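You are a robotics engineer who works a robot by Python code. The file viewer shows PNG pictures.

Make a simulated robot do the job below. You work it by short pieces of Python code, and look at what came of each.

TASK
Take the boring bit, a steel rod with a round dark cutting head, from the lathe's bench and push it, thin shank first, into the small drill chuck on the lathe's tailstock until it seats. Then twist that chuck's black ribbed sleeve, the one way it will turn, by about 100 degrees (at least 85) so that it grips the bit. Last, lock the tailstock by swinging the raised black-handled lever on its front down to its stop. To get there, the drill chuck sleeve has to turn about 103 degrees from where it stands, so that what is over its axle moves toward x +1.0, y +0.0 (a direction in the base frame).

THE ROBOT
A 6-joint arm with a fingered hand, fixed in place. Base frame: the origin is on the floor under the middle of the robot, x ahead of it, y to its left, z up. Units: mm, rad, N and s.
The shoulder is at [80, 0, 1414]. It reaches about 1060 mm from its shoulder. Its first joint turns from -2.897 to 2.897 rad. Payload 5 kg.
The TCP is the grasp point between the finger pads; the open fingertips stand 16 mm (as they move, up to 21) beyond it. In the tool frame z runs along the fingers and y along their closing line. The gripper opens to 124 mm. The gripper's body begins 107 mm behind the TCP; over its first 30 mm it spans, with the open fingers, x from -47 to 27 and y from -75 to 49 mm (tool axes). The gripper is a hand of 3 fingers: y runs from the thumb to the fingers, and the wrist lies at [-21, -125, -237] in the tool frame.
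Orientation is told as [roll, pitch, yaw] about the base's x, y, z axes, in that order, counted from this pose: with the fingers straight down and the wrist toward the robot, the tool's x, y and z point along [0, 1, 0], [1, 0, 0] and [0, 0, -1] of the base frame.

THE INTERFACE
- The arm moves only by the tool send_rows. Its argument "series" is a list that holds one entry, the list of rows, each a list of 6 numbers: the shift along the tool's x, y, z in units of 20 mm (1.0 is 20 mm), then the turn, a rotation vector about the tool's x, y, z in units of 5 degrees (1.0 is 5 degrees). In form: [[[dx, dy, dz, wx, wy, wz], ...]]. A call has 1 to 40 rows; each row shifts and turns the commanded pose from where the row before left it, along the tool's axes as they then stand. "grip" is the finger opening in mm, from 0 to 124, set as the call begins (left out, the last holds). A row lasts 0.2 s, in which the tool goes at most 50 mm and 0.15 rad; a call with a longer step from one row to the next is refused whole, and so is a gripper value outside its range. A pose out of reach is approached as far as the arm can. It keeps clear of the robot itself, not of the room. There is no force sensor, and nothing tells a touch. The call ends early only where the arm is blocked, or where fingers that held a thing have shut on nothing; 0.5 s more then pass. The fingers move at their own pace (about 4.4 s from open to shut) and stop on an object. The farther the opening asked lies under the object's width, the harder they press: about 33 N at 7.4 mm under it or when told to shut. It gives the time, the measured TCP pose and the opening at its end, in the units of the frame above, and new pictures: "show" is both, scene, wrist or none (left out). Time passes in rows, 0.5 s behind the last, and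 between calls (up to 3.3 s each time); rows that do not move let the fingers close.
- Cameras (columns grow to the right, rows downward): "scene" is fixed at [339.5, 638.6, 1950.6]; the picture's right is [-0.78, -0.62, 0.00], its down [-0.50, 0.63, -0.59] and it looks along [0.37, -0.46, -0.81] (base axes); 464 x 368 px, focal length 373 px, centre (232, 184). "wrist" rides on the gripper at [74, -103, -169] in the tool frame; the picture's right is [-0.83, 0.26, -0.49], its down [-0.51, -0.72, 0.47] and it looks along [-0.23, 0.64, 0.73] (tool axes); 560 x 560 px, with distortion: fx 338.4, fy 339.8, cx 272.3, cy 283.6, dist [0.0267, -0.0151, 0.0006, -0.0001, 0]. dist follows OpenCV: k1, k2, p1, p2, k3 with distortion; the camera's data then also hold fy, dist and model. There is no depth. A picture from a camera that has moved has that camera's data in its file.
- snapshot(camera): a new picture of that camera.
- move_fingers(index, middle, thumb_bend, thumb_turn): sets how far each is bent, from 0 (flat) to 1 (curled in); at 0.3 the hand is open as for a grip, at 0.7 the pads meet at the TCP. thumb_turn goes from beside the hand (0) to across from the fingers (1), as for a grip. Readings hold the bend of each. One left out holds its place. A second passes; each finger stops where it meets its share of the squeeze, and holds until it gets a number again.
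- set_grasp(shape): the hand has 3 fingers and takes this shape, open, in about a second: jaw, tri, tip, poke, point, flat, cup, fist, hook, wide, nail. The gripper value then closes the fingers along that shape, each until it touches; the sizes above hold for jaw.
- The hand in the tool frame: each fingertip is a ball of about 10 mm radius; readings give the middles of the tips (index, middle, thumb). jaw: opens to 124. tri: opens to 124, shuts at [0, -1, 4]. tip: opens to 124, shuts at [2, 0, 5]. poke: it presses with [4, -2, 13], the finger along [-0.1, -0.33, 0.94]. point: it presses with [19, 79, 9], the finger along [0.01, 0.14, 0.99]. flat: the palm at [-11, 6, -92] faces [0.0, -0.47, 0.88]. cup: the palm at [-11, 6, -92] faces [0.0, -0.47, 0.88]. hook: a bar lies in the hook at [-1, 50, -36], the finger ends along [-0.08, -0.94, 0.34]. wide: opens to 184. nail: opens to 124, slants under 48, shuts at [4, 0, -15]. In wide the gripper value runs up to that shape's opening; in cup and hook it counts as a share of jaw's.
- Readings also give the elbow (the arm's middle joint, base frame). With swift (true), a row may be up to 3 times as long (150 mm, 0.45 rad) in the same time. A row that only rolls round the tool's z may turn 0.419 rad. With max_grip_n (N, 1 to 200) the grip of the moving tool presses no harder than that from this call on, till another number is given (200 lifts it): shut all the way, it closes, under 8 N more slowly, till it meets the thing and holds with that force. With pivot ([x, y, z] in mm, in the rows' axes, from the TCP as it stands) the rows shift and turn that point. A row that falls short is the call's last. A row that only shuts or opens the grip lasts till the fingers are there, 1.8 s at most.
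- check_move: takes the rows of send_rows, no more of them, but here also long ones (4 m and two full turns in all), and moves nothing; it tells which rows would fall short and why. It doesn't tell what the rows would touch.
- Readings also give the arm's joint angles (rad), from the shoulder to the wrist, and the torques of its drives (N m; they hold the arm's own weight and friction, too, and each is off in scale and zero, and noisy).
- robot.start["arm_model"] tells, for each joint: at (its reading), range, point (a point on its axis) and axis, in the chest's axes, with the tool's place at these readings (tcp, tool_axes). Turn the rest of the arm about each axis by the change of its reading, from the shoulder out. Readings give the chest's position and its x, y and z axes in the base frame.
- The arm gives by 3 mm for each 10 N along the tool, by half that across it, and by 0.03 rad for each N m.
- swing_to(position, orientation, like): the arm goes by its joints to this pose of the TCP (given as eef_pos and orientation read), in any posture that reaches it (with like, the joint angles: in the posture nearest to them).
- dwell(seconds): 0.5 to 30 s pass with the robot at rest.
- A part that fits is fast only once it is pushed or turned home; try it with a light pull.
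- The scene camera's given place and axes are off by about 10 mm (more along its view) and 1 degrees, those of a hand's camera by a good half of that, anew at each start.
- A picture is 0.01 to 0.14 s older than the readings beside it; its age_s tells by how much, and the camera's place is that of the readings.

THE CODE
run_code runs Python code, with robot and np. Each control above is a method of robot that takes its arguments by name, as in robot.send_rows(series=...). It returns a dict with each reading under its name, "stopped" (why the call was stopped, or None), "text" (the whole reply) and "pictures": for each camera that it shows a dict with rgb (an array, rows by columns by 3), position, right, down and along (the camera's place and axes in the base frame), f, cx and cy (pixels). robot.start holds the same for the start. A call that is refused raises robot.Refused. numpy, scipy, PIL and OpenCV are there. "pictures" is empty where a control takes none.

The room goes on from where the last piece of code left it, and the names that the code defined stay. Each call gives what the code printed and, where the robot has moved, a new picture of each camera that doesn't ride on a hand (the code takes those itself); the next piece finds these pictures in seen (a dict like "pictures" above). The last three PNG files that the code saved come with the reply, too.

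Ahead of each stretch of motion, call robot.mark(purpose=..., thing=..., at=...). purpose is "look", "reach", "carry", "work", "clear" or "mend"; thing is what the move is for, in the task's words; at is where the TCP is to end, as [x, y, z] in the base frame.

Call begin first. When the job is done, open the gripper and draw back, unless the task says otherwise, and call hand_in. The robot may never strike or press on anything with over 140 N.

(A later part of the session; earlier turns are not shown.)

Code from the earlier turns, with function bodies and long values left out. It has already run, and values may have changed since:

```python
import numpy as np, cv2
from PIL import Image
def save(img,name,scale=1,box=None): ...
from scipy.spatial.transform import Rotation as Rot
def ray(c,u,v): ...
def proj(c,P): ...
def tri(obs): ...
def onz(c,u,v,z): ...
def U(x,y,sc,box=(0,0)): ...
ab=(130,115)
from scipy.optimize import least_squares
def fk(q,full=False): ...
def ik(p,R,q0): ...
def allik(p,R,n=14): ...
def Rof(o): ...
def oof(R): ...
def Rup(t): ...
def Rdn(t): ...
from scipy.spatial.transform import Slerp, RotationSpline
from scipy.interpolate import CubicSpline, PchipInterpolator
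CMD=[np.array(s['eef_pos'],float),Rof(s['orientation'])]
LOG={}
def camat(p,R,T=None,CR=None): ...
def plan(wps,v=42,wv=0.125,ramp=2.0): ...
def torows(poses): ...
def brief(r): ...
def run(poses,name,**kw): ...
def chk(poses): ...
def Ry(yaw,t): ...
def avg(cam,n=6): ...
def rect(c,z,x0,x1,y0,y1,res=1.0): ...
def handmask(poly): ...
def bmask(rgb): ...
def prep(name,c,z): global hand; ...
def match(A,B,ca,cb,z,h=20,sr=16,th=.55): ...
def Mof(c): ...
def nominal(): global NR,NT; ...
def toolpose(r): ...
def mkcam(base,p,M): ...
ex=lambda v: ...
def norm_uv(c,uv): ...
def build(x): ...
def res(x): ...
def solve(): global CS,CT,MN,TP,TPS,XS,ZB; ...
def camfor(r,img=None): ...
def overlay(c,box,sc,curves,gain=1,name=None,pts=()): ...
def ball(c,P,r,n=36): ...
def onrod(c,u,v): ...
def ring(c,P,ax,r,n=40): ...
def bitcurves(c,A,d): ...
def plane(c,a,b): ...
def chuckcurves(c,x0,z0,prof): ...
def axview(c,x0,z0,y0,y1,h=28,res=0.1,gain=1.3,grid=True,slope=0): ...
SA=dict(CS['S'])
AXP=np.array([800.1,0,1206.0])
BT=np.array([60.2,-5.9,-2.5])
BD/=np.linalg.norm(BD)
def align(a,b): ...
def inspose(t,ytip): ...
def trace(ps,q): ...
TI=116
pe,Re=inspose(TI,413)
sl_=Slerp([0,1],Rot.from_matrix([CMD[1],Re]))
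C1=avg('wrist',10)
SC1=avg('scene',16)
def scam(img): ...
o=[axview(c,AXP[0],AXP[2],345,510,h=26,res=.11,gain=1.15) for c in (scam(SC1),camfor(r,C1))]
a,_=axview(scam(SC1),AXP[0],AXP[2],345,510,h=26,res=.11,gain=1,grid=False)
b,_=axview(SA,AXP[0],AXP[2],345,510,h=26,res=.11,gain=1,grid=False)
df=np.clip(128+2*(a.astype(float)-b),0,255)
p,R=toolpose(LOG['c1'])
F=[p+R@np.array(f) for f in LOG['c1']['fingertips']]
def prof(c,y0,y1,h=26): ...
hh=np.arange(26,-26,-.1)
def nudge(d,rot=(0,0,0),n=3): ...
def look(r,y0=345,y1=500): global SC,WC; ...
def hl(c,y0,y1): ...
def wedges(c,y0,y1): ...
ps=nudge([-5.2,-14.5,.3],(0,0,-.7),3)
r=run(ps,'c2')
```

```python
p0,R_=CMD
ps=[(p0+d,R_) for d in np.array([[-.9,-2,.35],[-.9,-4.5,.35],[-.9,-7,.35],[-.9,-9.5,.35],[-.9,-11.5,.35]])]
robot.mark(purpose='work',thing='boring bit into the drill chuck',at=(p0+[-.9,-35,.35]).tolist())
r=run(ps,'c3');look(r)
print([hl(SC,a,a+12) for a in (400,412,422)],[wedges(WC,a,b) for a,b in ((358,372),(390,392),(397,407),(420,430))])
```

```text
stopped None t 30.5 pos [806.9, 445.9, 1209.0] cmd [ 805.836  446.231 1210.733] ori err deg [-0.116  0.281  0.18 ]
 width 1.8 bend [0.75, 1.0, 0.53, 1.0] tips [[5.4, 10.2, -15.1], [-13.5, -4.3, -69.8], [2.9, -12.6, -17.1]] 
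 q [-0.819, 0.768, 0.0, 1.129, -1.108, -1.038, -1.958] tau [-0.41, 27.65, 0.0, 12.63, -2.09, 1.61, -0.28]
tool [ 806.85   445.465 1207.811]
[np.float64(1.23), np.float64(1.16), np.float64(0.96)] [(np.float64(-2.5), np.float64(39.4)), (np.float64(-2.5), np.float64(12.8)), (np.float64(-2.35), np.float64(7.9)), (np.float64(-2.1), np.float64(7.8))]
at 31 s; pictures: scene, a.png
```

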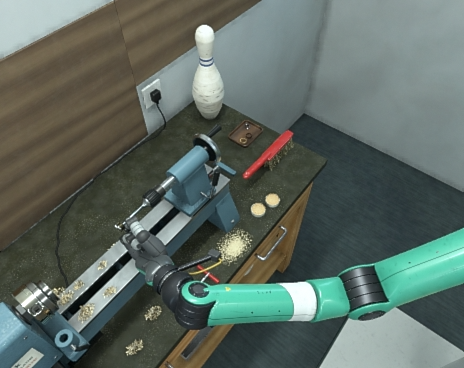

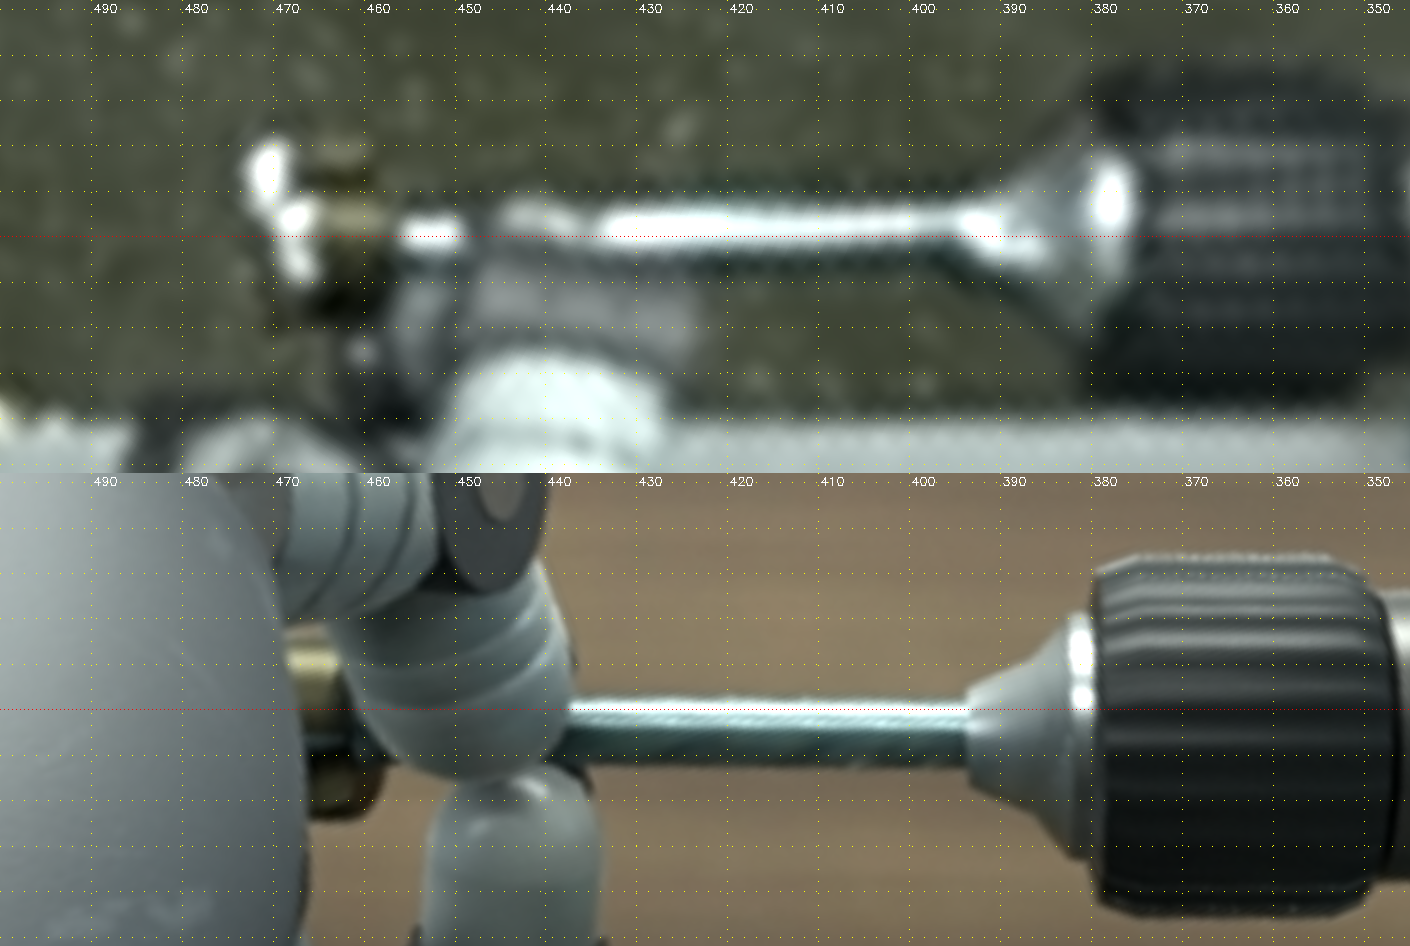

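```python
p0,R_=CMD
ps=[(p0+[.2*min(1,i/2),-3*i,-.4*min(1,i/2)],R_) for i in range(1,8)]
r=run(ps,'c4');look(r)
print([hl(SC,a,a+8) for a in (398,404)],[wedges(WC,a,b) for a,b in ((358,372),(390,392),(397,402),(405,412))])
```

```text
stopped None t 32.3 pos [807.4, 423.3, 1209.6] cmd [ 806.036  425.231 1210.333] ori err deg [-0.11   0.398  0.244]
 width 1.7 bend [0.75, 1.0, 0.53, 1.0] tips [[5.4, 10.2, -15.1], [-13.5, -4.3, -69.8], [2.2, -10.6, -17.2]] 
 q [-0.798, 0.724, 0.0, 1.211, -1.077, -1.037, -2.005] tau [2.27, 25.68, -0.35, 13.37, -2.23, 1.06, -0.24]
tool [ 806.954  424.32  1208.228]
[np.float64(1.02), np.float64(-0.7)] [(np.float64(-1.75), np.float64(39.3)), (np.float64(-1.8), np.float64(12.8)), (np.float64(-1.75), np.float64(7.9)), (np.float64(-1.65), np.float64(7.7))]
at 32 s; pictures: scene, a.png
```

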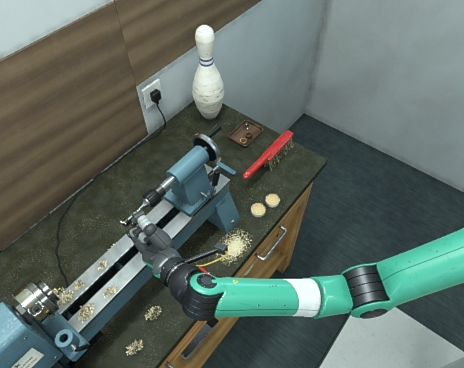

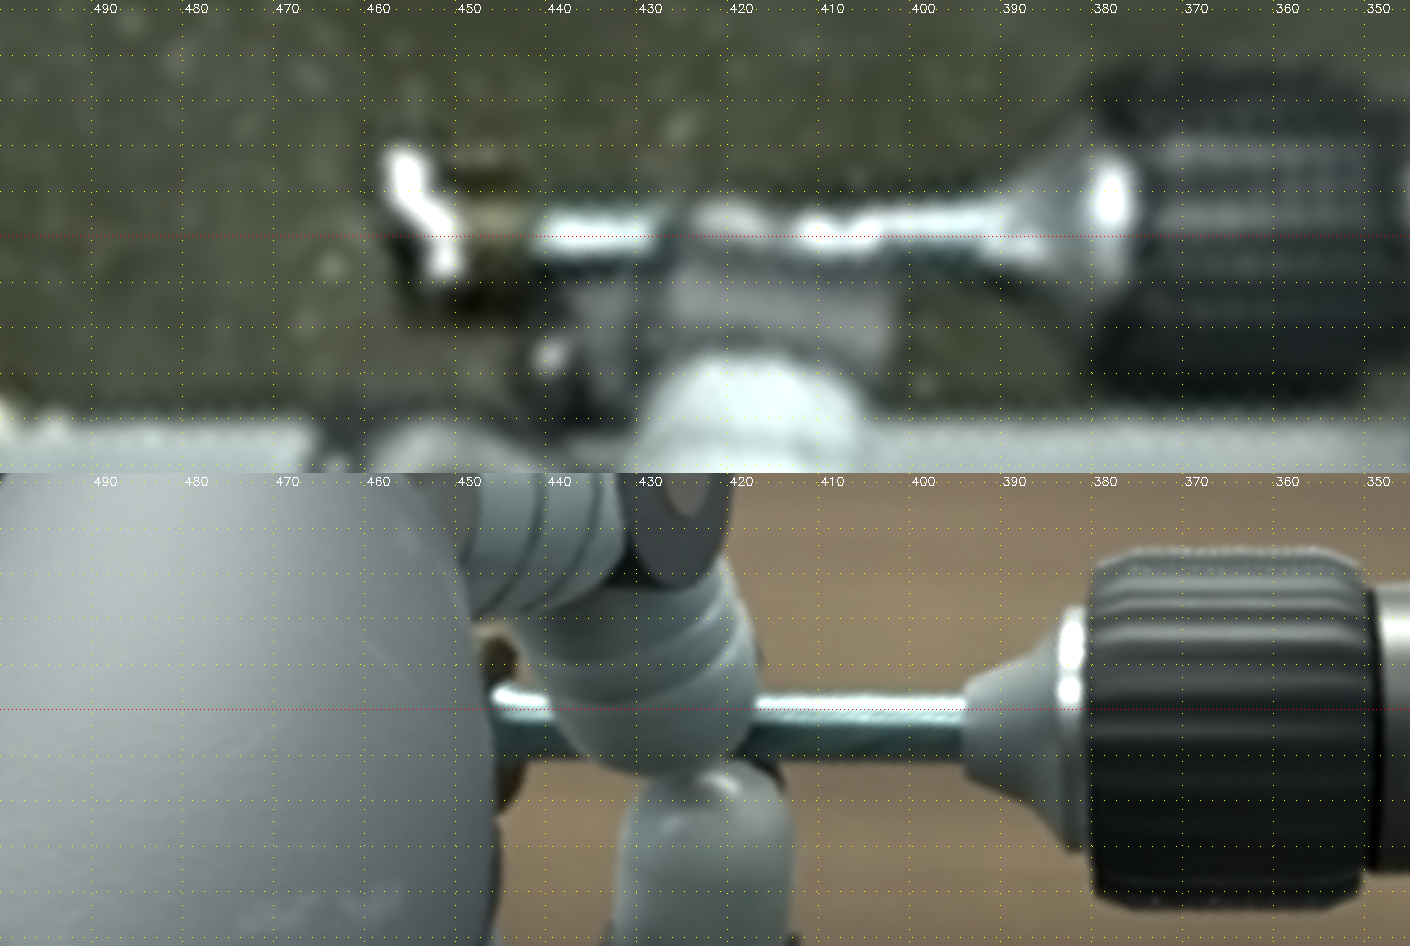

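```python
SC4=SC;WC4=WC
p0,R_=CMD
ps=[(p0,R_)]*2+[(p0+[0,-2*i,0],R_) for i in range(1,5)]
robot.mark(purpose='work',thing='boring bit into the drill chuck',at=ps[-1][0].tolist())
r=run(ps,'c5',grip=0,max_grip_n=22);look(r)
```

```text
stopped None t 33.8 pos [807.6, 419.0, 1209.4] cmd [ 806.036  417.231 1210.333] ori err deg [-0.151  0.334  0.231]
 width 0.0 bend [0.75, 1.0, 0.53, 1.0] tips [[6.4, 9.1, -13.5], [-12.9, -3.5, -70.3], [0.8, -10.8, -16.9]] 
 q [-0.791, 0.712, 0.0, 1.232, -1.068, -1.035, -2.019] tau [7.21, 24.51, -0.08, 13.31, -2.83, -1.14, 0.04]
tool [ 806.644  419.458 1208.982]
at 34 s; pictures: scene, a.png
```

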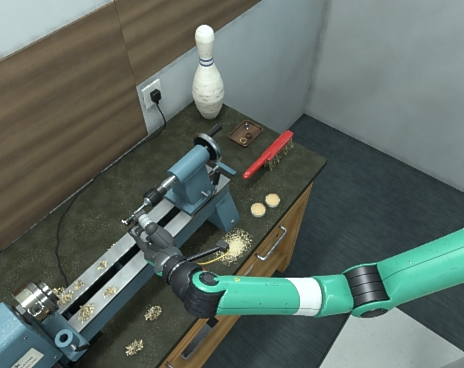

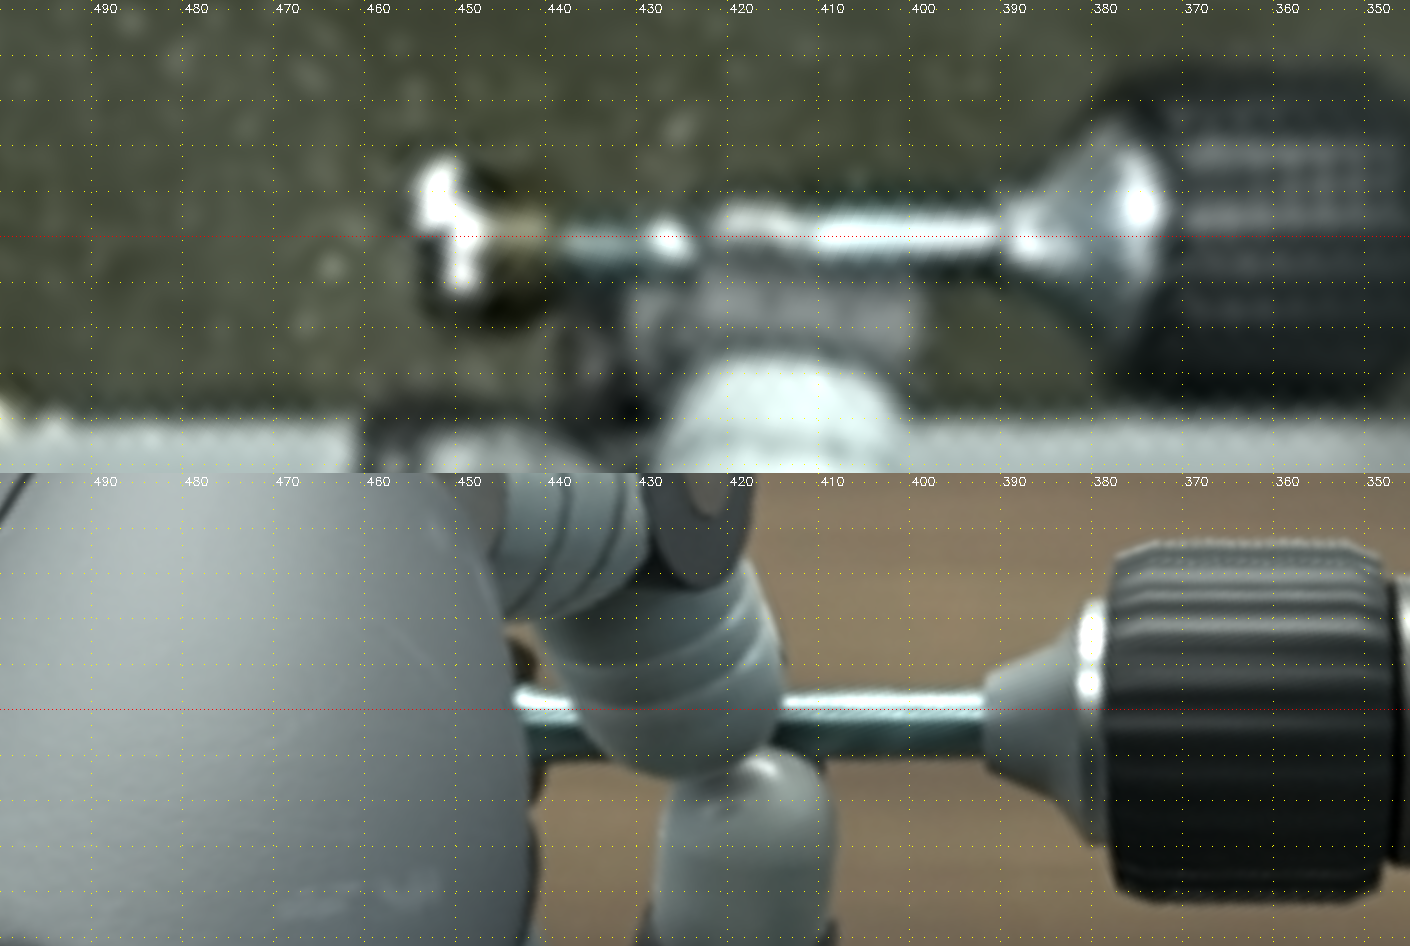

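```python
box=(110,115,240,245)
a=SC4['rgb'];b=SC['rgb']
ims=[Image.fromarray(np.clip(x,0,255).astype(np.uint8)).crop(box).resize((650,650),Image.BICUBIC) for x in (a,b,128+2*(b-a),128+2*(a-SA['rgb']))]
save(np.vstack([np.hstack(ims[:2]),np.hstack(ims[2:])]),'a.png')
save(WC['rgb'],'w.png',2)
o=[axview(c,AXP[0],AXP[2],90,470,h=60,res=.26,gain=1.1,grid=False)[0] for c in (SC4,SC)]
save(np.vstack(o),'b.png')
def yshift(c1,c2,y0,y1,h=20):
    A=axview(c1,AXP[0],AXP[2],y0,y1,h=h,res=.1,gain=1,grid=False)[0].mean(2).astype(np.float32)
    B=axview(c2,AXP[0],AXP[2],y0-10,y1+10,h=h,res=.1,gain=1,grid=False)[0].mean(2).astype(np.float32)
    m=cv2.matchTemplate(B,A,cv2.TM_CCOEFF_NORMED)[0];return round(10-m.argmax()*.1,1),round(float(m.max()),2)
print('head',yshift(SC4,SC,441,462,10),'sleeve',yshift(SC4,SC,322,384,15),'barrel',yshift(SC4,SC,275,305),'wheel',yshift(SC4,SC,150,200))
```

```text
head (np.float64(-2.6), 0.88) sleeve (np.float64(-3.0), 0.99) barrel (np.float64(-3.2), 0.99) wheel (np.float64(-3.0), 1.0)
at 34 s; pictures: a.png, w.png, b.png
```

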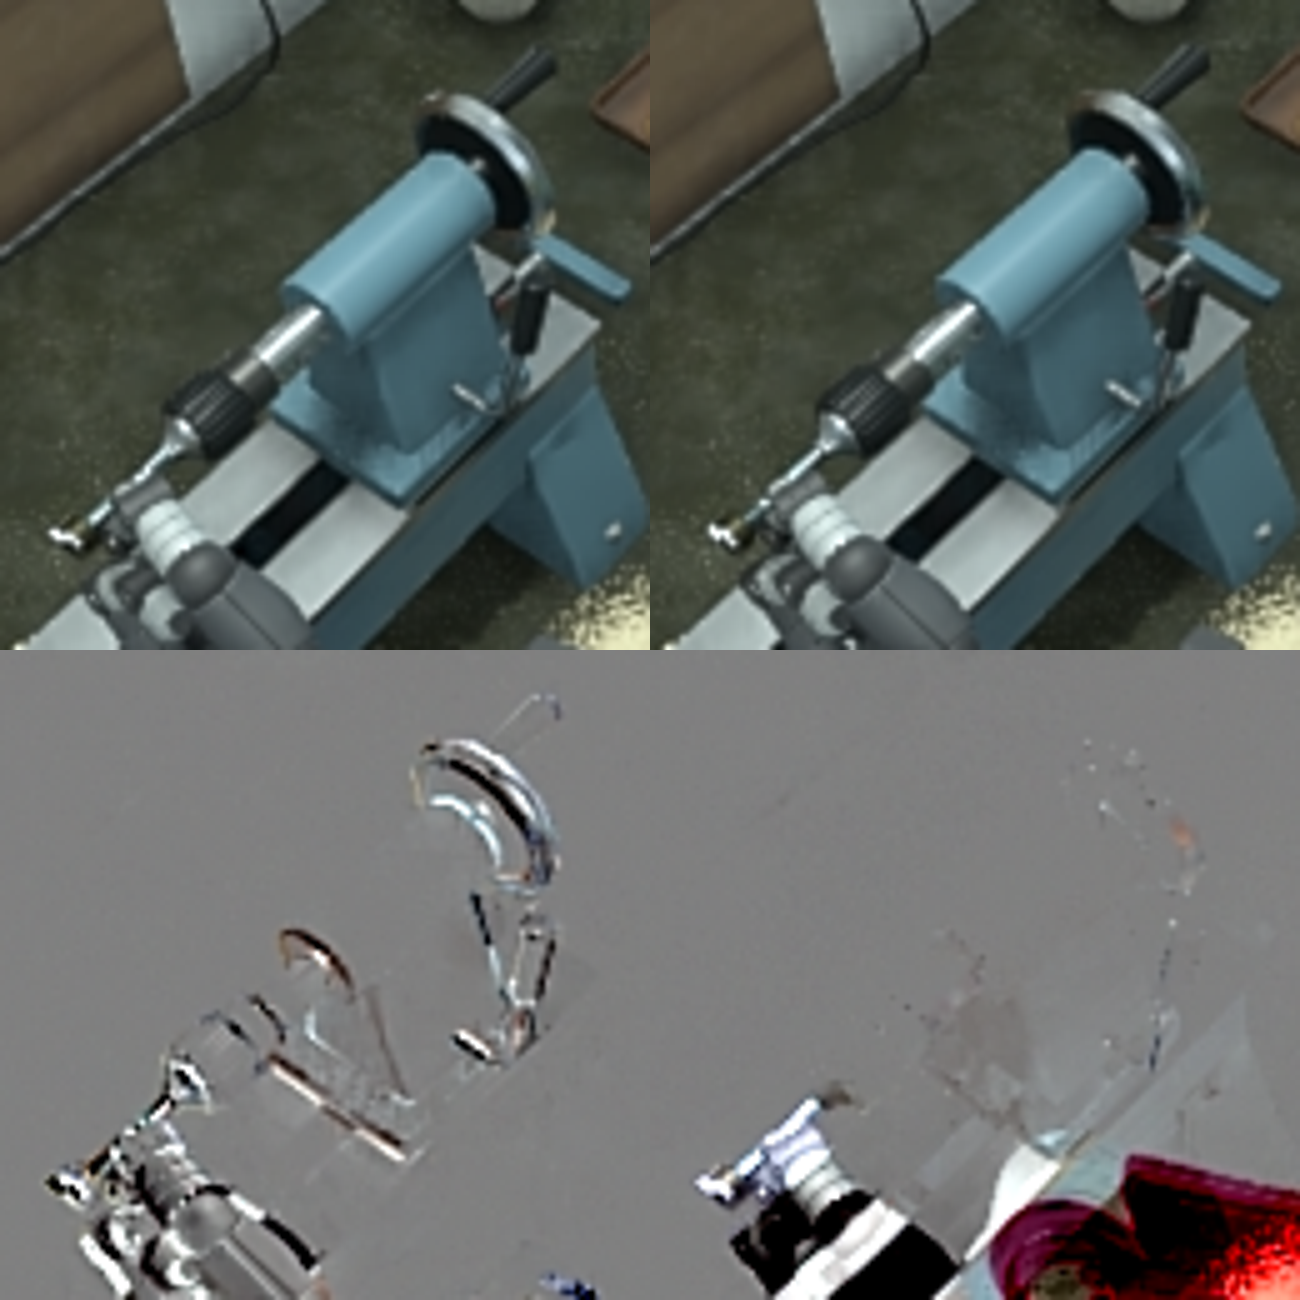

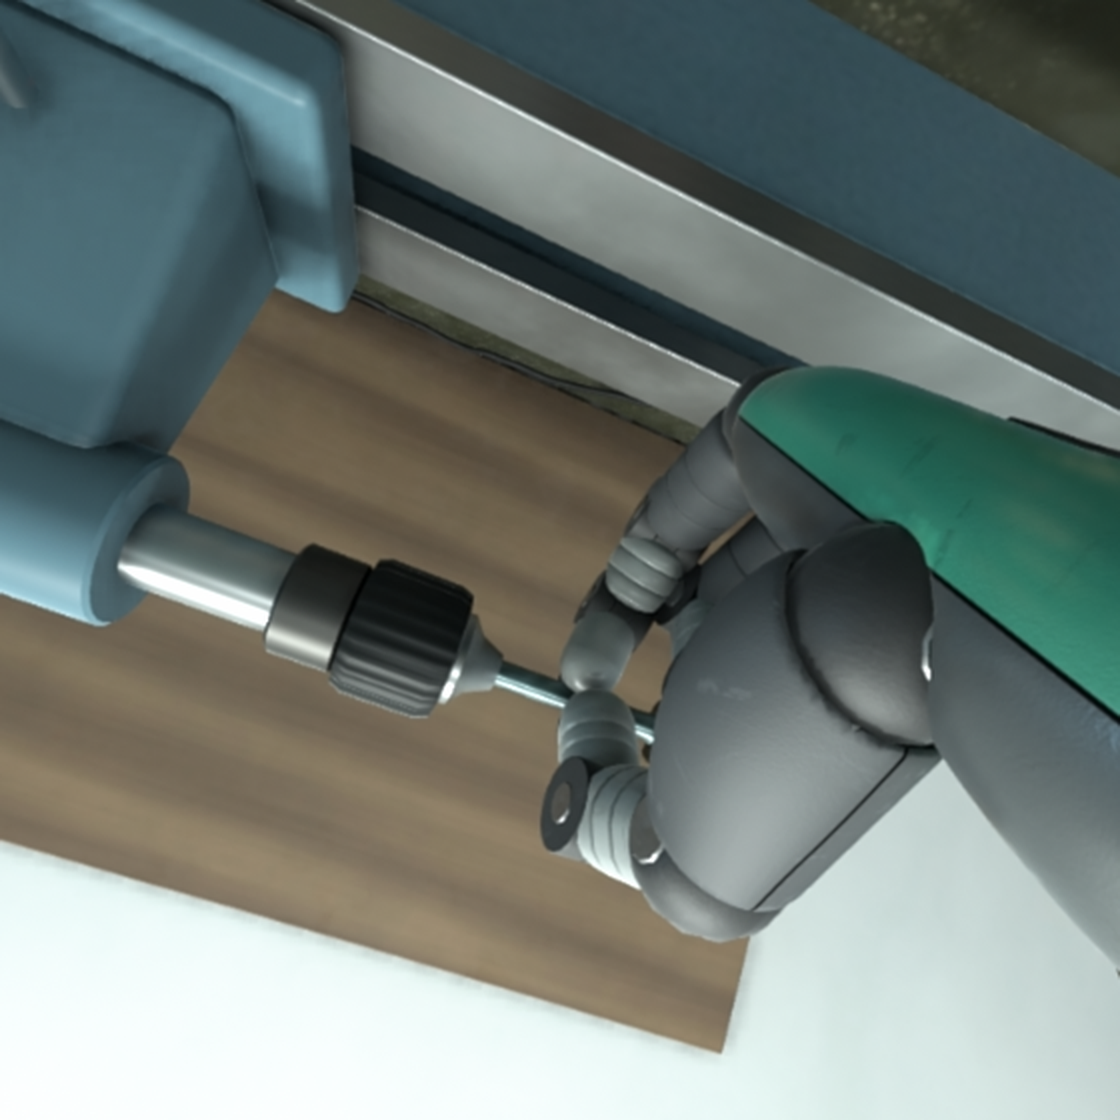

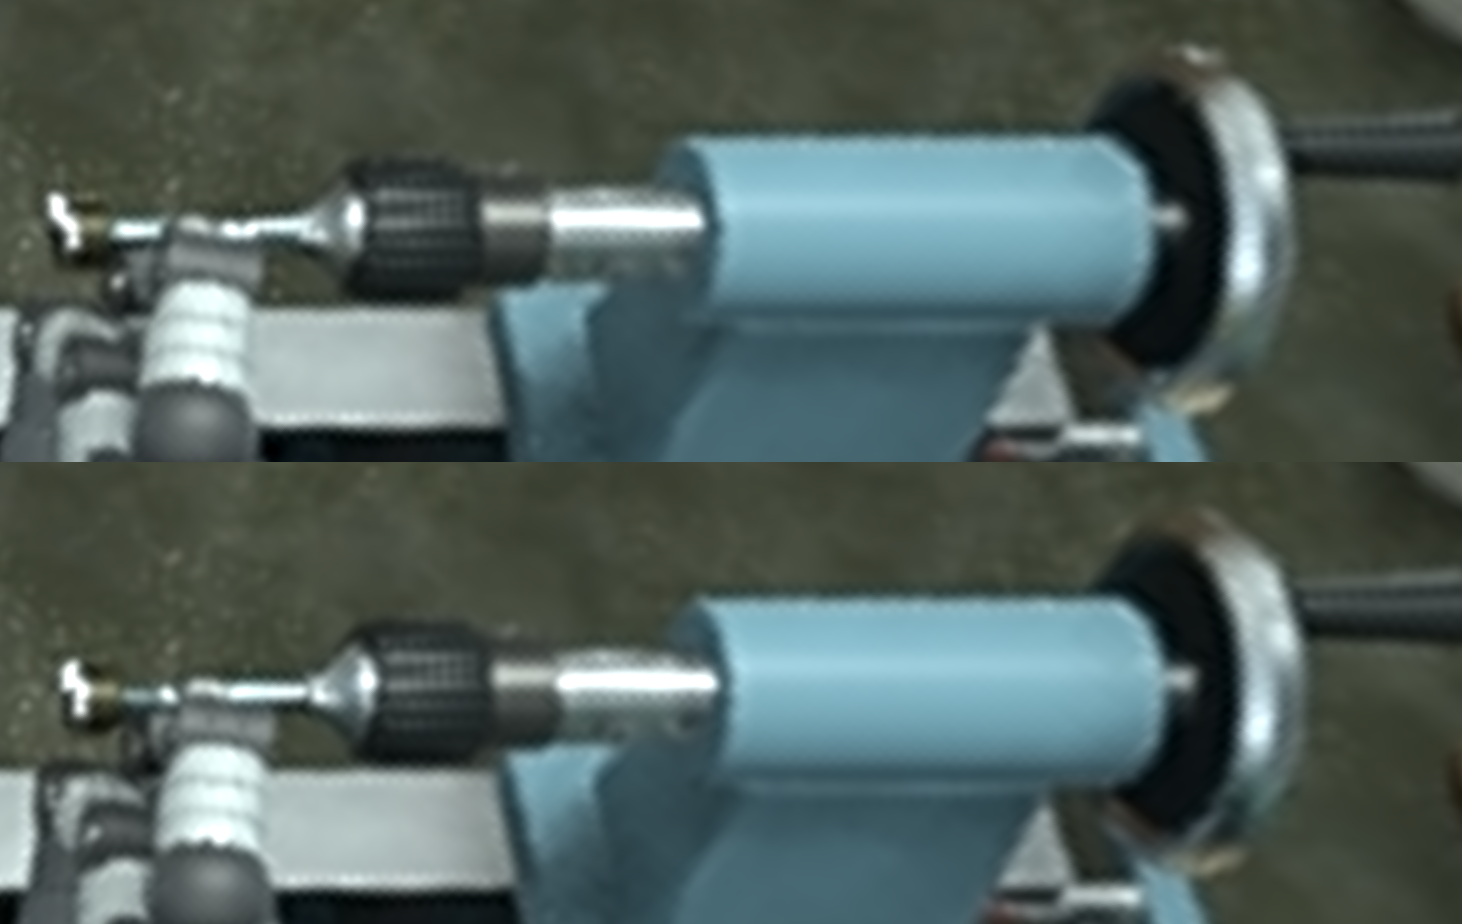

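```python
print('bed corner',tri([(CS['W1'],*U(445,587,2)),(CS['W2'],*U(963,960,2)),(CS['S'],*U(900,580,9,ab))]))
b6=(130,35);b12=(130,135)
for n,a,b in [('lever top',(1045,440),(530,695)),('lever piv',(958,752),(232,985)),('handle bottom',(1015,595),(365,850)),('shaft root',(850,685),(345,990))]:
    print(n,tri([(CS['S'],*U(*a,12,b12)),(CS['W1'],*U(*b,6,b6))]))
SLV=np.array([799,362,1206.]);GP=np.array([-4,0,2.])
q=LOG['c5']['joint angles']
for t in (150,140,120,90,60,45,40,36,32):
    R=Rup(t);q,e=ik(SLV-R@GP,R,q);print('up',t,q.round(2),round(e,1))
q=[-0.574,0.457,0.,1.299,-2.138,-0.611,1.946]
for t in (105,100,95,90,80,70,60,40,20,0,-10,-15,-20,-25):
    R=Rdn(t);q,e=ik(SLV-R@GP,R,q);print('dn',t,q.round(2),round(e,1),fk(q,True)[2][[3,5]].round().tolist())
```

```text
bed corner (array([ 749.506,  131.177, 1078.588]), [0.59, 0.41, 0.38])
lever top (array([ 727.374,  209.846, 1211.062]), [0.49, 0.49])
lever piv (array([ 731.246,  239.502, 1127.091]), [0.41, 0.41])
handle bottom (array([ 726.356,  223.003, 1170.963]), [0.03, 0.03])
shaft root (array([ 763.075,  239.166, 1123.252]), [0.28, 0.28])
up 150 [-0.66  0.55  0.    1.07 -2.13 -0.73 -1.17] 0.0
up 140 [-0.68  0.5   0.    1.27 -1.69 -0.67 -1.6 ] 0.0
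up 120 [-0.7   0.51  0.    1.5  -0.98 -0.89 -2.29] 0.0
up 90 [-0.67  0.71  0.    1.55 -0.52 -1.47 -2.64] 0.0
up 60 [-0.59  1.03  0.    1.22 -0.23 -1.9  -2.67] 0.0
up 45 [-0.54  1.23  0.    0.87 -0.08 -1.98 -2.64] 0.0
up 40 [-0.52  1.32  0.    0.7  -0.03 -1.97 -2.63] 0.0
up 36 [-0.51  1.42  0.    0.48  0.01 -1.92 -2.63] 0.0
up 32 [-0.5   1.55  0.    0.2   0.04 -1.82 -2.64] 6.7
dn 105 [-0.59  0.57  0.    0.93 -2.75 -1.09  2.47] 0.0 [[296.0, 143.0, 1088.0], [600.0, 345.0, 1023.0]]
dn 100 [-0.6   0.52  0.    1.06 -2.65 -0.96  2.38] 0.0 [[281.0, 136.0, 1075.0], [585.0, 345.0, 1042.0]]
dn 95 [-0.61  0.49  0.    1.18 -2.53 -0.84  2.26] 0.0 [[269.0, 131.0, 1066.0], [571.0, 345.0, 1061.0]]
dn 90 [-0.63  0.46  0.    1.27 -2.38 -0.74  2.12] 0.0 [[260.0, 128.0, 1061.0], [559.0, 345.0, 1081.0]]
dn 80 [-0.64  0.44  0.    1.43 -1.97 -0.62  1.72] 0.0 [[251.0, 126.0, 1055.0], [541.0, 345.0, 1125.0]]
dn 70 [-0.65  0.45  0.    1.54 -1.5  -0.62  1.26] 0.0 [[252.0, 130.0, 1057.0], [531.0, 345.0, 1171.0]]
dn 60 [-0.66  0.48  0.    1.62 -1.12 -0.74  0.9 ] 0.0 [[262.0, 139.0, 1066.0], [529.0, 345.0, 1218.0]]
dn 40 [-0.64  0.63  0.    1.65 -0.71 -1.1   0.53] 0.0 [[303.0, 163.0, 1102.0], [549.0, 345.0, 1309.0]]
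dn 20 [-0.59  0.82  0.    1.52 -0.49 -1.45  0.41] 0.0 [[357.0, 183.0, 1161.0], [600.0, 345.0, 1388.0]]
dn 0 [-0.53  1.04  0.    1.22 -0.31 -1.68  0.4 ] 0.0 [[408.0, 190.0, 1240.0], [674.0, 345.0, 1446.0]]
dn -10 [-0.5   1.17  0.    1.   -0.22 -1.74  0.41] 0.0 [[431.0, 189.0, 1289.0], [718.0, 345.0, 1464.0]]
dn -15 [-0.48  1.25  0.    0.85 -0.18 -1.75  0.42] 0.0 [[441.0, 188.0, 1320.0], [740.0, 345.0, 1470.0]]
dn -20 [-0.47  1.34  0.    0.65 -0.13 -1.73  0.43] 0.0 [[450.0, 186.0, 1359.0], [764.0, 345.0, 1474.0]]
dn -25 [-0.45  1.55  0.    0.2  -0.09 -1.57  0.45] 1.0 [[454.0, 182.0, 1447.0], [786.0, 344.0, 1476.0]]
at 34 s; pictures: none, as the robot has not moved
```

```python
T0=97
p0,R_=CMD
Rpre=Rdn(T0);ppre=SLV-Rpre@(GP+[0,0,55])
Rmid=Rdn(78)@ex([0,0,-90]);print(Rmid)
pb=p0-R_[:,2]*30+[0,1.5,0]
ps=[(p0+[0,.7,0],R_),(p0+[0,1.5,0],R_),(p0+[0,1.5,0],R_),(p0+[0,1.5,0]-R_[:,2]*3,R_)]
sv=list(CMD);CMD[:]=ps[-1]
ps+=plan([(pb,R_),((725,392,1205),Rmid),(ppre,Rpre)],v=16,wv=.145,ramp=1)
CMD[:]=sv
trace(ps,LOG['c5']['joint angles']);chk(ps)
```

```text
[[-0.208  0.     0.978]
 [ 0.     1.     0.   ]
 [-0.978  0.    -0.208]]
[ 806.  418. 1210.] [-0.79  0.71  0.    1.23 -1.08 -1.04 -2.01] 0.0 elbow [ 292.  214. 1126.] wrist [ 542.  469. 1223.] knuckle [ 788.  431. 1135.]
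[ 806.  419. 1210.] [-0.8   0.71  0.    1.23 -1.08 -1.04 -2.01] 0.0 elbow [ 292.  215. 1126.] wrist [ 542.  470. 1223.] knuckle [ 788.  431. 1135.]
[ 806.  419. 1210.] [-0.8   0.71  0.    1.23 -1.08 -1.04 -2.01] 0.0 elbow [ 292.  215. 1126.] wrist [ 542.  470. 1223.] knuckle [ 788.  431. 1135.]
[ 803.  419. 1209.] [-0.8   0.71  0.    1.24 -1.08 -1.04 -2.01] 0.0 elbow [ 290.  214. 1125.] wrist [ 539.  470. 1222.] knuckle [ 786.  432. 1134.]
[ 797.  421. 1205.] [-0.81  0.7   0.    1.25 -1.08 -1.05 -2.  ] 0.0 elbow [ 286.  214. 1121.] wrist [ 533.  472. 1218.] knuckle [ 779.  433. 1130.]
[ 783.  423. 1198.] [-0.83  0.67  0.    1.27 -1.1  -1.06 -2.  ] 0.0 elbow [ 277.  212. 1114.] wrist [ 519.  474. 1211.] knuckle [ 765.  436. 1123.]
[ 773.  423. 1198.] [-0.83  0.65  0.    1.35 -1.01 -1.08 -1.98] 0.0 elbow [ 271.  207. 1107.] wrist [ 509.  467. 1223.] knuckle [ 753.  443. 1125.]
[ 765.  422. 1198.] [-0.82  0.62  0.    1.43 -0.9  -1.09 -1.95] 0.0 elbow [ 268.  201. 1101.] wrist [ 501.  453. 1238.] knuckle [ 742.  451. 1129.]
[ 758.  420. 1199.] [-0.81  0.6   0.    1.52 -0.79 -1.1  -1.92] 0.0 elbow [ 265.  194. 1095.] wrist [ 495.  438. 1252.] knuckle [ 731.  457. 1135.]
[ 751.  417. 1200.] [-0.8   0.58  0.    1.59 -0.69 -1.1  -1.89] 0.0 elbow [ 262.  186. 1089.] wrist [ 490.  419. 1264.] knuckle [ 721.  461. 1143.]
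[ 745.  414. 1201.] [-0.78  0.55  0.    1.66 -0.58 -1.11 -1.85] 0.0 elbow [ 261.  177. 1083.] wrist [ 486.  400. 1273.] knuckle [ 711.  464. 1151.]
[ 739.  410. 1202.] [-0.75  0.53  0.    1.73 -0.47 -1.1  -1.8 ] 0.0 elbow [ 259.  167. 1077.] wrist [ 484.  378. 1281.] knuckle [ 703.  466. 1161.]
[ 735.  407. 1203.] [-0.73  0.51  0.    1.79 -0.36 -1.09 -1.75] 0.0 elbow [ 258.  156. 1071.] wrist [ 484.  357. 1286.] knuckle [ 695.  466. 1171.]
[ 731.  403. 1203.] [-0.69  0.48  0.    1.84 -0.26 -1.07 -1.69] 0.0 elbow [ 257.  145. 1066.] wrist [ 484.  334. 1288.] knuckle [ 688.  464. 1181.]
[ 728.  399. 1204.] [-0.66  0.46  0.    1.88 -0.15 -1.04 -1.64] 0.0 elbow [ 255.  134. 1060.] wrist [ 487.  313. 1287.] knuckle [ 683.  462. 1192.]
[ 726.  396. 1205.] [-0.62  0.44  0.    1.91 -0.04 -1.   -1.58] 0.0 elbow [ 253.  122. 1055.] wrist [ 491.  291. 1283.] knuckle [ 679.  458. 1203.]
[ 725.  393. 1205.] [-0.58  0.41  0.    1.92  0.08 -0.95 -1.53] 0.0 elbow [ 251.  111. 1051.] wrist [ 496.  272. 1277.] knuckle [ 676.  453. 1213.]
[ 725.  390. 1205.] [-0.56  0.37  0.    1.93  0.14 -0.82 -1.47] 0.0 elbow [ 240.   99. 1043.] wrist [ 495.  260. 1258.] knuckle [ 676.  449. 1221.]
[ 725.  388. 1205.] [-0.55  0.33  0.    1.91  0.17 -0.67 -1.41] 0.0 elbow [ 228.   89. 1035.] wrist [ 494.  253. 1234.] knuckle [ 676.  444. 1228.]
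[ 725.  385. 1205.] [-0.55  0.29  0.    1.89  0.21 -0.51 -1.34] 0.0 elbow [ 216.   82. 1029.] wrist [ 493.  250. 1209.] knuckle [ 676.  438. 1234.]
[ 726.  383. 1204.] [-0.55  0.27  0.    1.86  0.22 -0.34 -1.27] 0.0 elbow [ 207.   76. 1025.] wrist [ 492.  250. 1185.] knuckle [ 676.  432. 1240.]
[ 726.  380. 1204.] [-0.55  0.25  0.    1.81  0.2  -0.17 -1.15] 0.0 elbow [ 201.   73. 1022.] wrist [ 493.  253. 1161.] knuckle [ 676.  424. 1245.]
[ 727.  378. 1204.] [-0.56  0.24  0.    1.76 -0.94 -0.02  0.08] 0.0 elbow [ 197.   73. 1021.] wrist [ 495.  260. 1138.] knuckle [ 676.  416. 1249.]
[ 729.  376. 1203.] [-0.58  0.24  0.    1.69 -2.6  -0.16  1.82] 0.0 elbow [ 197.   75. 1021.] wrist [ 497.  270. 1116.] knuckle [ 677.  408. 1252.]
[ 731.  373. 1202.] [-0.59  0.26  0.    1.62 -2.63 -0.33  1.95] 0.0 elbow [ 200.   79. 1023.] wrist [ 501.  282. 1096.] knuckle [ 678.  399. 1254.]
[ 733.  371. 1202.] [-0.61  0.28  0.    1.54 -2.61 -0.49  2.03] 0.0 elbow [ 206.   87. 1026.] wrist [ 505.  298. 1079.] knuckle [ 679.  389. 1255.]
[ 736.  369. 1201.] [-0.63  0.31  0.    1.45 -2.58 -0.64  2.1 ] 0.0 elbow [ 214.   97. 1032.] wrist [ 511.  315. 1064.] knuckle [ 681.  380. 1255.]
[ 740.  367. 1200.] [-0.65  0.35  0.    1.36 -2.54 -0.8   2.18] 0.0 elbow [ 224.  109. 1039.] wrist [ 518.  334. 1051.] knuckle [ 684.  371. 1254.]
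[ 742.  366. 1199.] [-0.66  0.38  0.    1.31 -2.52 -0.87  2.22] 0.0 elbow [ 230.  116. 1043.] wrist [ 522.  345. 1046.] knuckle [ 685.  366. 1253.]
29 would fall short: row 24, 25, 26, 27, 28, 29 (row 24: the arm can't take that pose from this posture; short by 3.0 mm and 0.14 rad; another posture of the arm reaches the last pose)
fingertips at the last pose, as now bent (base frame): [[729.0, 370.0, 1205.0], [673.0, 351.0, 1186.0], [728.0, 365.0, 1186.0]]
at 34 s; pictures: scene
```

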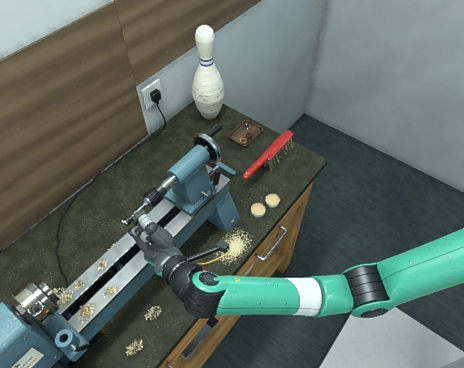

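```python
def wristpath(qa,qb,posf,n=12,bulge=(0,0,0)):
    out=[];q=qa.copy()
    for f in np.linspace(0,1,n+1)[1:]:
        q[4:]=qa[4:]+(qb[4:]-qa[4:])*f+np.array(bulge)*np.sin(np.pi*f);P=posf(f)
        def g(x):
            qq=q.copy();qq[[0,1,3]]=x;return fk(qq)[0]-P
        q[[0,1,3]]=least_squares(g,q[[0,1,3]]).x
        out.append((P,Rot.from_matrix(fk(q)[1]).as_matrix()))
    return out
qa,_=ik(pb,R_,LOG['c5']['joint angles']);qb,_=ik(ppre,Rpre,[-0.66,0.38,0.,1.31,-2.52,-0.87,2.22])
posf=PchipInterpolator([0,.45,1],np.array([pb,[738,398,1200],ppre]))
head_=[(p0+[0,.7,0],R_),(p0+[0,1.5,0],R_),(p0+[0,1.5,0],R_),(p0+[0,1.5,0]-R_[:,2]*3,R_)]
best={}
for bg in [(0,0,0),(.3,.2,0),(.5,.3,0),(.3,.3,-.3),(.6,.3,-.5)]:
    wp=wristpath(qa,qb,posf,bulge=bg);wp[-1]=(ppre,Rpre)
    sv=list(CMD);CMD[:]=head_[-1]
    ps=head_+plan([(pb,R_)]+wp,v=16,wv=.145,ramp=1);CMD[:]=sv;best[bg]=ps;print(bg,len(ps))
ps=best[(.3,.2,0)]
trace(ps[3::2],LOG['c5']['joint angles']);chk(ps)
print([(p+R@NT).round().tolist() for p,R in ps[3::3]])
```

```text
(0, 0, 0) 30
(0.3, 0.2, 0) 29
(0.5, 0.3, 0) 29
(0.3, 0.3, -0.3) 29
(0.6, 0.3, -0.5) 29
[ 803.  419. 1209.] [-0.8   0.71  0.    1.24 -1.08 -1.04 -2.01] 0.0 elbow [ 290.  214. 1125.] wrist [ 539.  470. 1222.] knuckle [ 786.  432. 1134.]
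[ 783.  423. 1198.] [-0.83  0.67  0.    1.27 -1.1  -1.07 -2.  ] 0.0 elbow [ 277.  212. 1114.] wrist [ 519.  474. 1211.] knuckle [ 765.  436. 1123.]
[ 771.  420. 1198.] [-0.84  0.64  0.    1.32 -1.12 -1.02 -1.74] 0.0 elbow [ 268.  206. 1104.] wrist [ 506.  470. 1205.] knuckle [ 758.  451. 1127.]
[ 762.  416. 1199.] [-0.84  0.61  0.    1.36 -1.16 -0.96 -1.45] 0.0 elbow [ 260.  200. 1096.] wrist [ 497.  464. 1201.] knuckle [ 754.  465. 1138.]
[ 754.  412. 1199.] [-0.84  0.57  0.    1.4  -1.2  -0.91 -1.16] 0.0 elbow [ 253.  192. 1087.] wrist [ 488.  457. 1197.] knuckle [ 748.  476. 1154.]
[ 747.  408. 1200.] [-0.84  0.54  0.    1.45 -1.26 -0.87 -0.86] 0.0 elbow [ 246.  184. 1079.] wrist [ 480.  448. 1192.] knuckle [ 742.  482. 1173.]
[ 741.  404. 1200.] [-0.84  0.51  0.    1.49 -1.33 -0.82 -0.54] 0.0 elbow [ 240.  176. 1072.] wrist [ 474.  438. 1187.] knuckle [ 735.  482. 1194.]
[ 738.  399. 1200.] [-0.83  0.48  0.    1.51 -1.41 -0.79 -0.2 ] 0.0 elbow [ 234.  167. 1065.] wrist [ 471.  428. 1180.] knuckle [ 729.  475. 1215.]
[ 738.  394. 1200.] [-0.82  0.46  0.    1.52 -1.53 -0.77  0.18] 0.0 elbow [ 230.  159. 1060.] wrist [ 472.  418. 1169.] knuckle [ 723.  463. 1234.]
[ 738.  389. 1200.] [-0.8   0.43  0.    1.51 -1.69 -0.76  0.59] 0.0 elbow [ 226.  150. 1054.] wrist [ 474.  407. 1152.] knuckle [ 716.  445. 1250.]
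[ 739.  382. 1200.] [-0.78  0.41  0.    1.48 -1.9  -0.77  1.05] 0.0 elbow [ 223.  141. 1049.] wrist [ 480.  396. 1127.] knuckle [ 707.  423. 1259.]
[ 740.  375. 1200.] [-0.75  0.39  0.    1.42 -2.16 -0.81  1.55] 0.0 elbow [ 223.  131. 1045.] wrist [ 492.  380. 1093.] knuckle [ 696.  398. 1260.]
[ 742.  368. 1199.] [-0.68  0.38  0.    1.34 -2.45 -0.85  2.08] 0.0 elbow [ 228.  119. 1043.] wrist [ 515.  352. 1055.] knuckle [ 687.  373. 1255.]
29 every row is in reach
fingertips at the last pose, as now bent (base frame): [[729.0, 370.0, 1205.0], [674.0, 351.0, 1186.0], [728.0, 365.0, 1186.0]]
[[600.0, 366.0, 1219.0], [571.0, 370.0, 1196.0], [561.0, 373.0, 1155.0], [555.0, 388.0, 1122.0], [555.0, 410.0, 1102.0], [560.0, 435.0, 1094.0], [569.0, 455.0, 1095.0], [578.0, 463.0, 1093.0], [587.0, 445.0, 1079.0]]
at 34 s; pictures: scene
```

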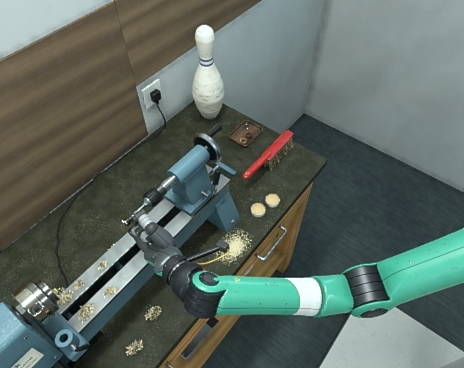

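```python
CYL=[(441,452,10),(391,441,4),(379,391,13),(346,379,19.5),(290,346,16),(180,290,24)]
def dcyl(P):
    rr=np.hypot(P[0]-797,P[2]-1205);return min(np.hypot(max(rr-r_,0),max(a-P[1],P[1]-b,0)) for a,b,r_ in CYL)
SPH=[((5,22,-14),10),((5,45,-18),11),((8,62,-45),12),((3,-24,-16),11),((0,-50,-20),12)]
cl_=[round(min(dcyl(p+R@np.array(c))-r_ for c,r_ in SPH),1) for p,R in ps];print(cl_)
if min(cl_[5:])>8:
    robot.mark(purpose='clear',thing='boring bit',at=pb.tolist())
    r=run(ps[:3],'o1',grip=24,max_grip_n=200,show='none')
    robot.mark(purpose='reach',thing='drill chuck sleeve',at=(SLV-Rpre@GP).tolist())
    if r['gripper_width']>15:
        r=run(ps[3:],'f1')
        r_=robot.set_grasp(shape='jaw');brief(r_)
        look(r,310,465);save(WC['rgb'],'w.png',2)
```

```text
[np.float64(7.8), np.float64(7.8), np.float64(7.8), np.float64(8.5), np.float64(12.3), np.float64(23.1), np.float64(25.8), np.float64(26.4), np.float64(27.0), np.float64(27.9), np.float64(28.9), np.float64(27.9), np.float64(26.0), np.float64(24.7), np.float64(24.4), np.float64(24.7), np.float64(26.2), np.float64(27.9), np.float64(30.2), np.float64(33.4), np.float64(37.9), np.float64(43.2), np.float64(41.9), np.float64(41.1), np.float64(40.8), np.float64(41.1), np.float64(41.9), np.float64(42.8), np.float64(43.1)]
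stopped None t 35.6 pos [807.9, 415.6, 1208.0] cmd [ 806.036  418.731 1210.333] ori err deg [-0.1    0.342  0.129]
 width 24.3 bend [0.72, 0.93, 0.5, 1.0] tips [[4.4, 22.0, -13.9], [-13.1, -4.4, -57.1], [2.0, -23.6, -16.8]] 
 q [-0.789, 0.71, 0.0, 1.236, -1.066, -1.035, -2.021] tau [-0.64, 25.45, -0.44, 12.37, -1.82, 1.64, -0.27]
stopped None t 41.3 pos [743.3, 366.0, 1196.6] cmd [ 742.425  366.    1199.053] ori err deg [-0.149  0.08   0.105]
 width 24.6 bend [0.72, 0.93, 0.5, 1.0] tips [[4.4, 22.0, -13.9], [-13.1, -4.4, -57.1], [2.0, -23.6, -16.8]] 
 q [-0.658, 0.377, 0.0, 1.307, -2.529, -0.866, 2.222] tau [-0.1, 20.01, 0.03, 13.57, -0.85, -1.24, -0.08]
stopped None t 42.2 pos [742.9, 366.0, 1196.8] cmd [ 742.425  366.    1199.053] ori err deg [-0.186  0.253  0.161]
 width 111.5 bend [0.31, 0.35, 0.35, 0.98] tips [[7.9, 70.6, 4.3], [-15.6, 64.4, 6.1], [0.4, -71.5, 1.5]] 
 q [-0.66, 0.377, 0.0, 1.309, -2.525, -0.866, 2.218] tau [-0.43, 19.42, -0.11, 13.12, -0.89, -1.36, 0.04]
tool [ 743.13   365.743 1195.904]
at 50 s; pictures: scene, a.png, w.png
```

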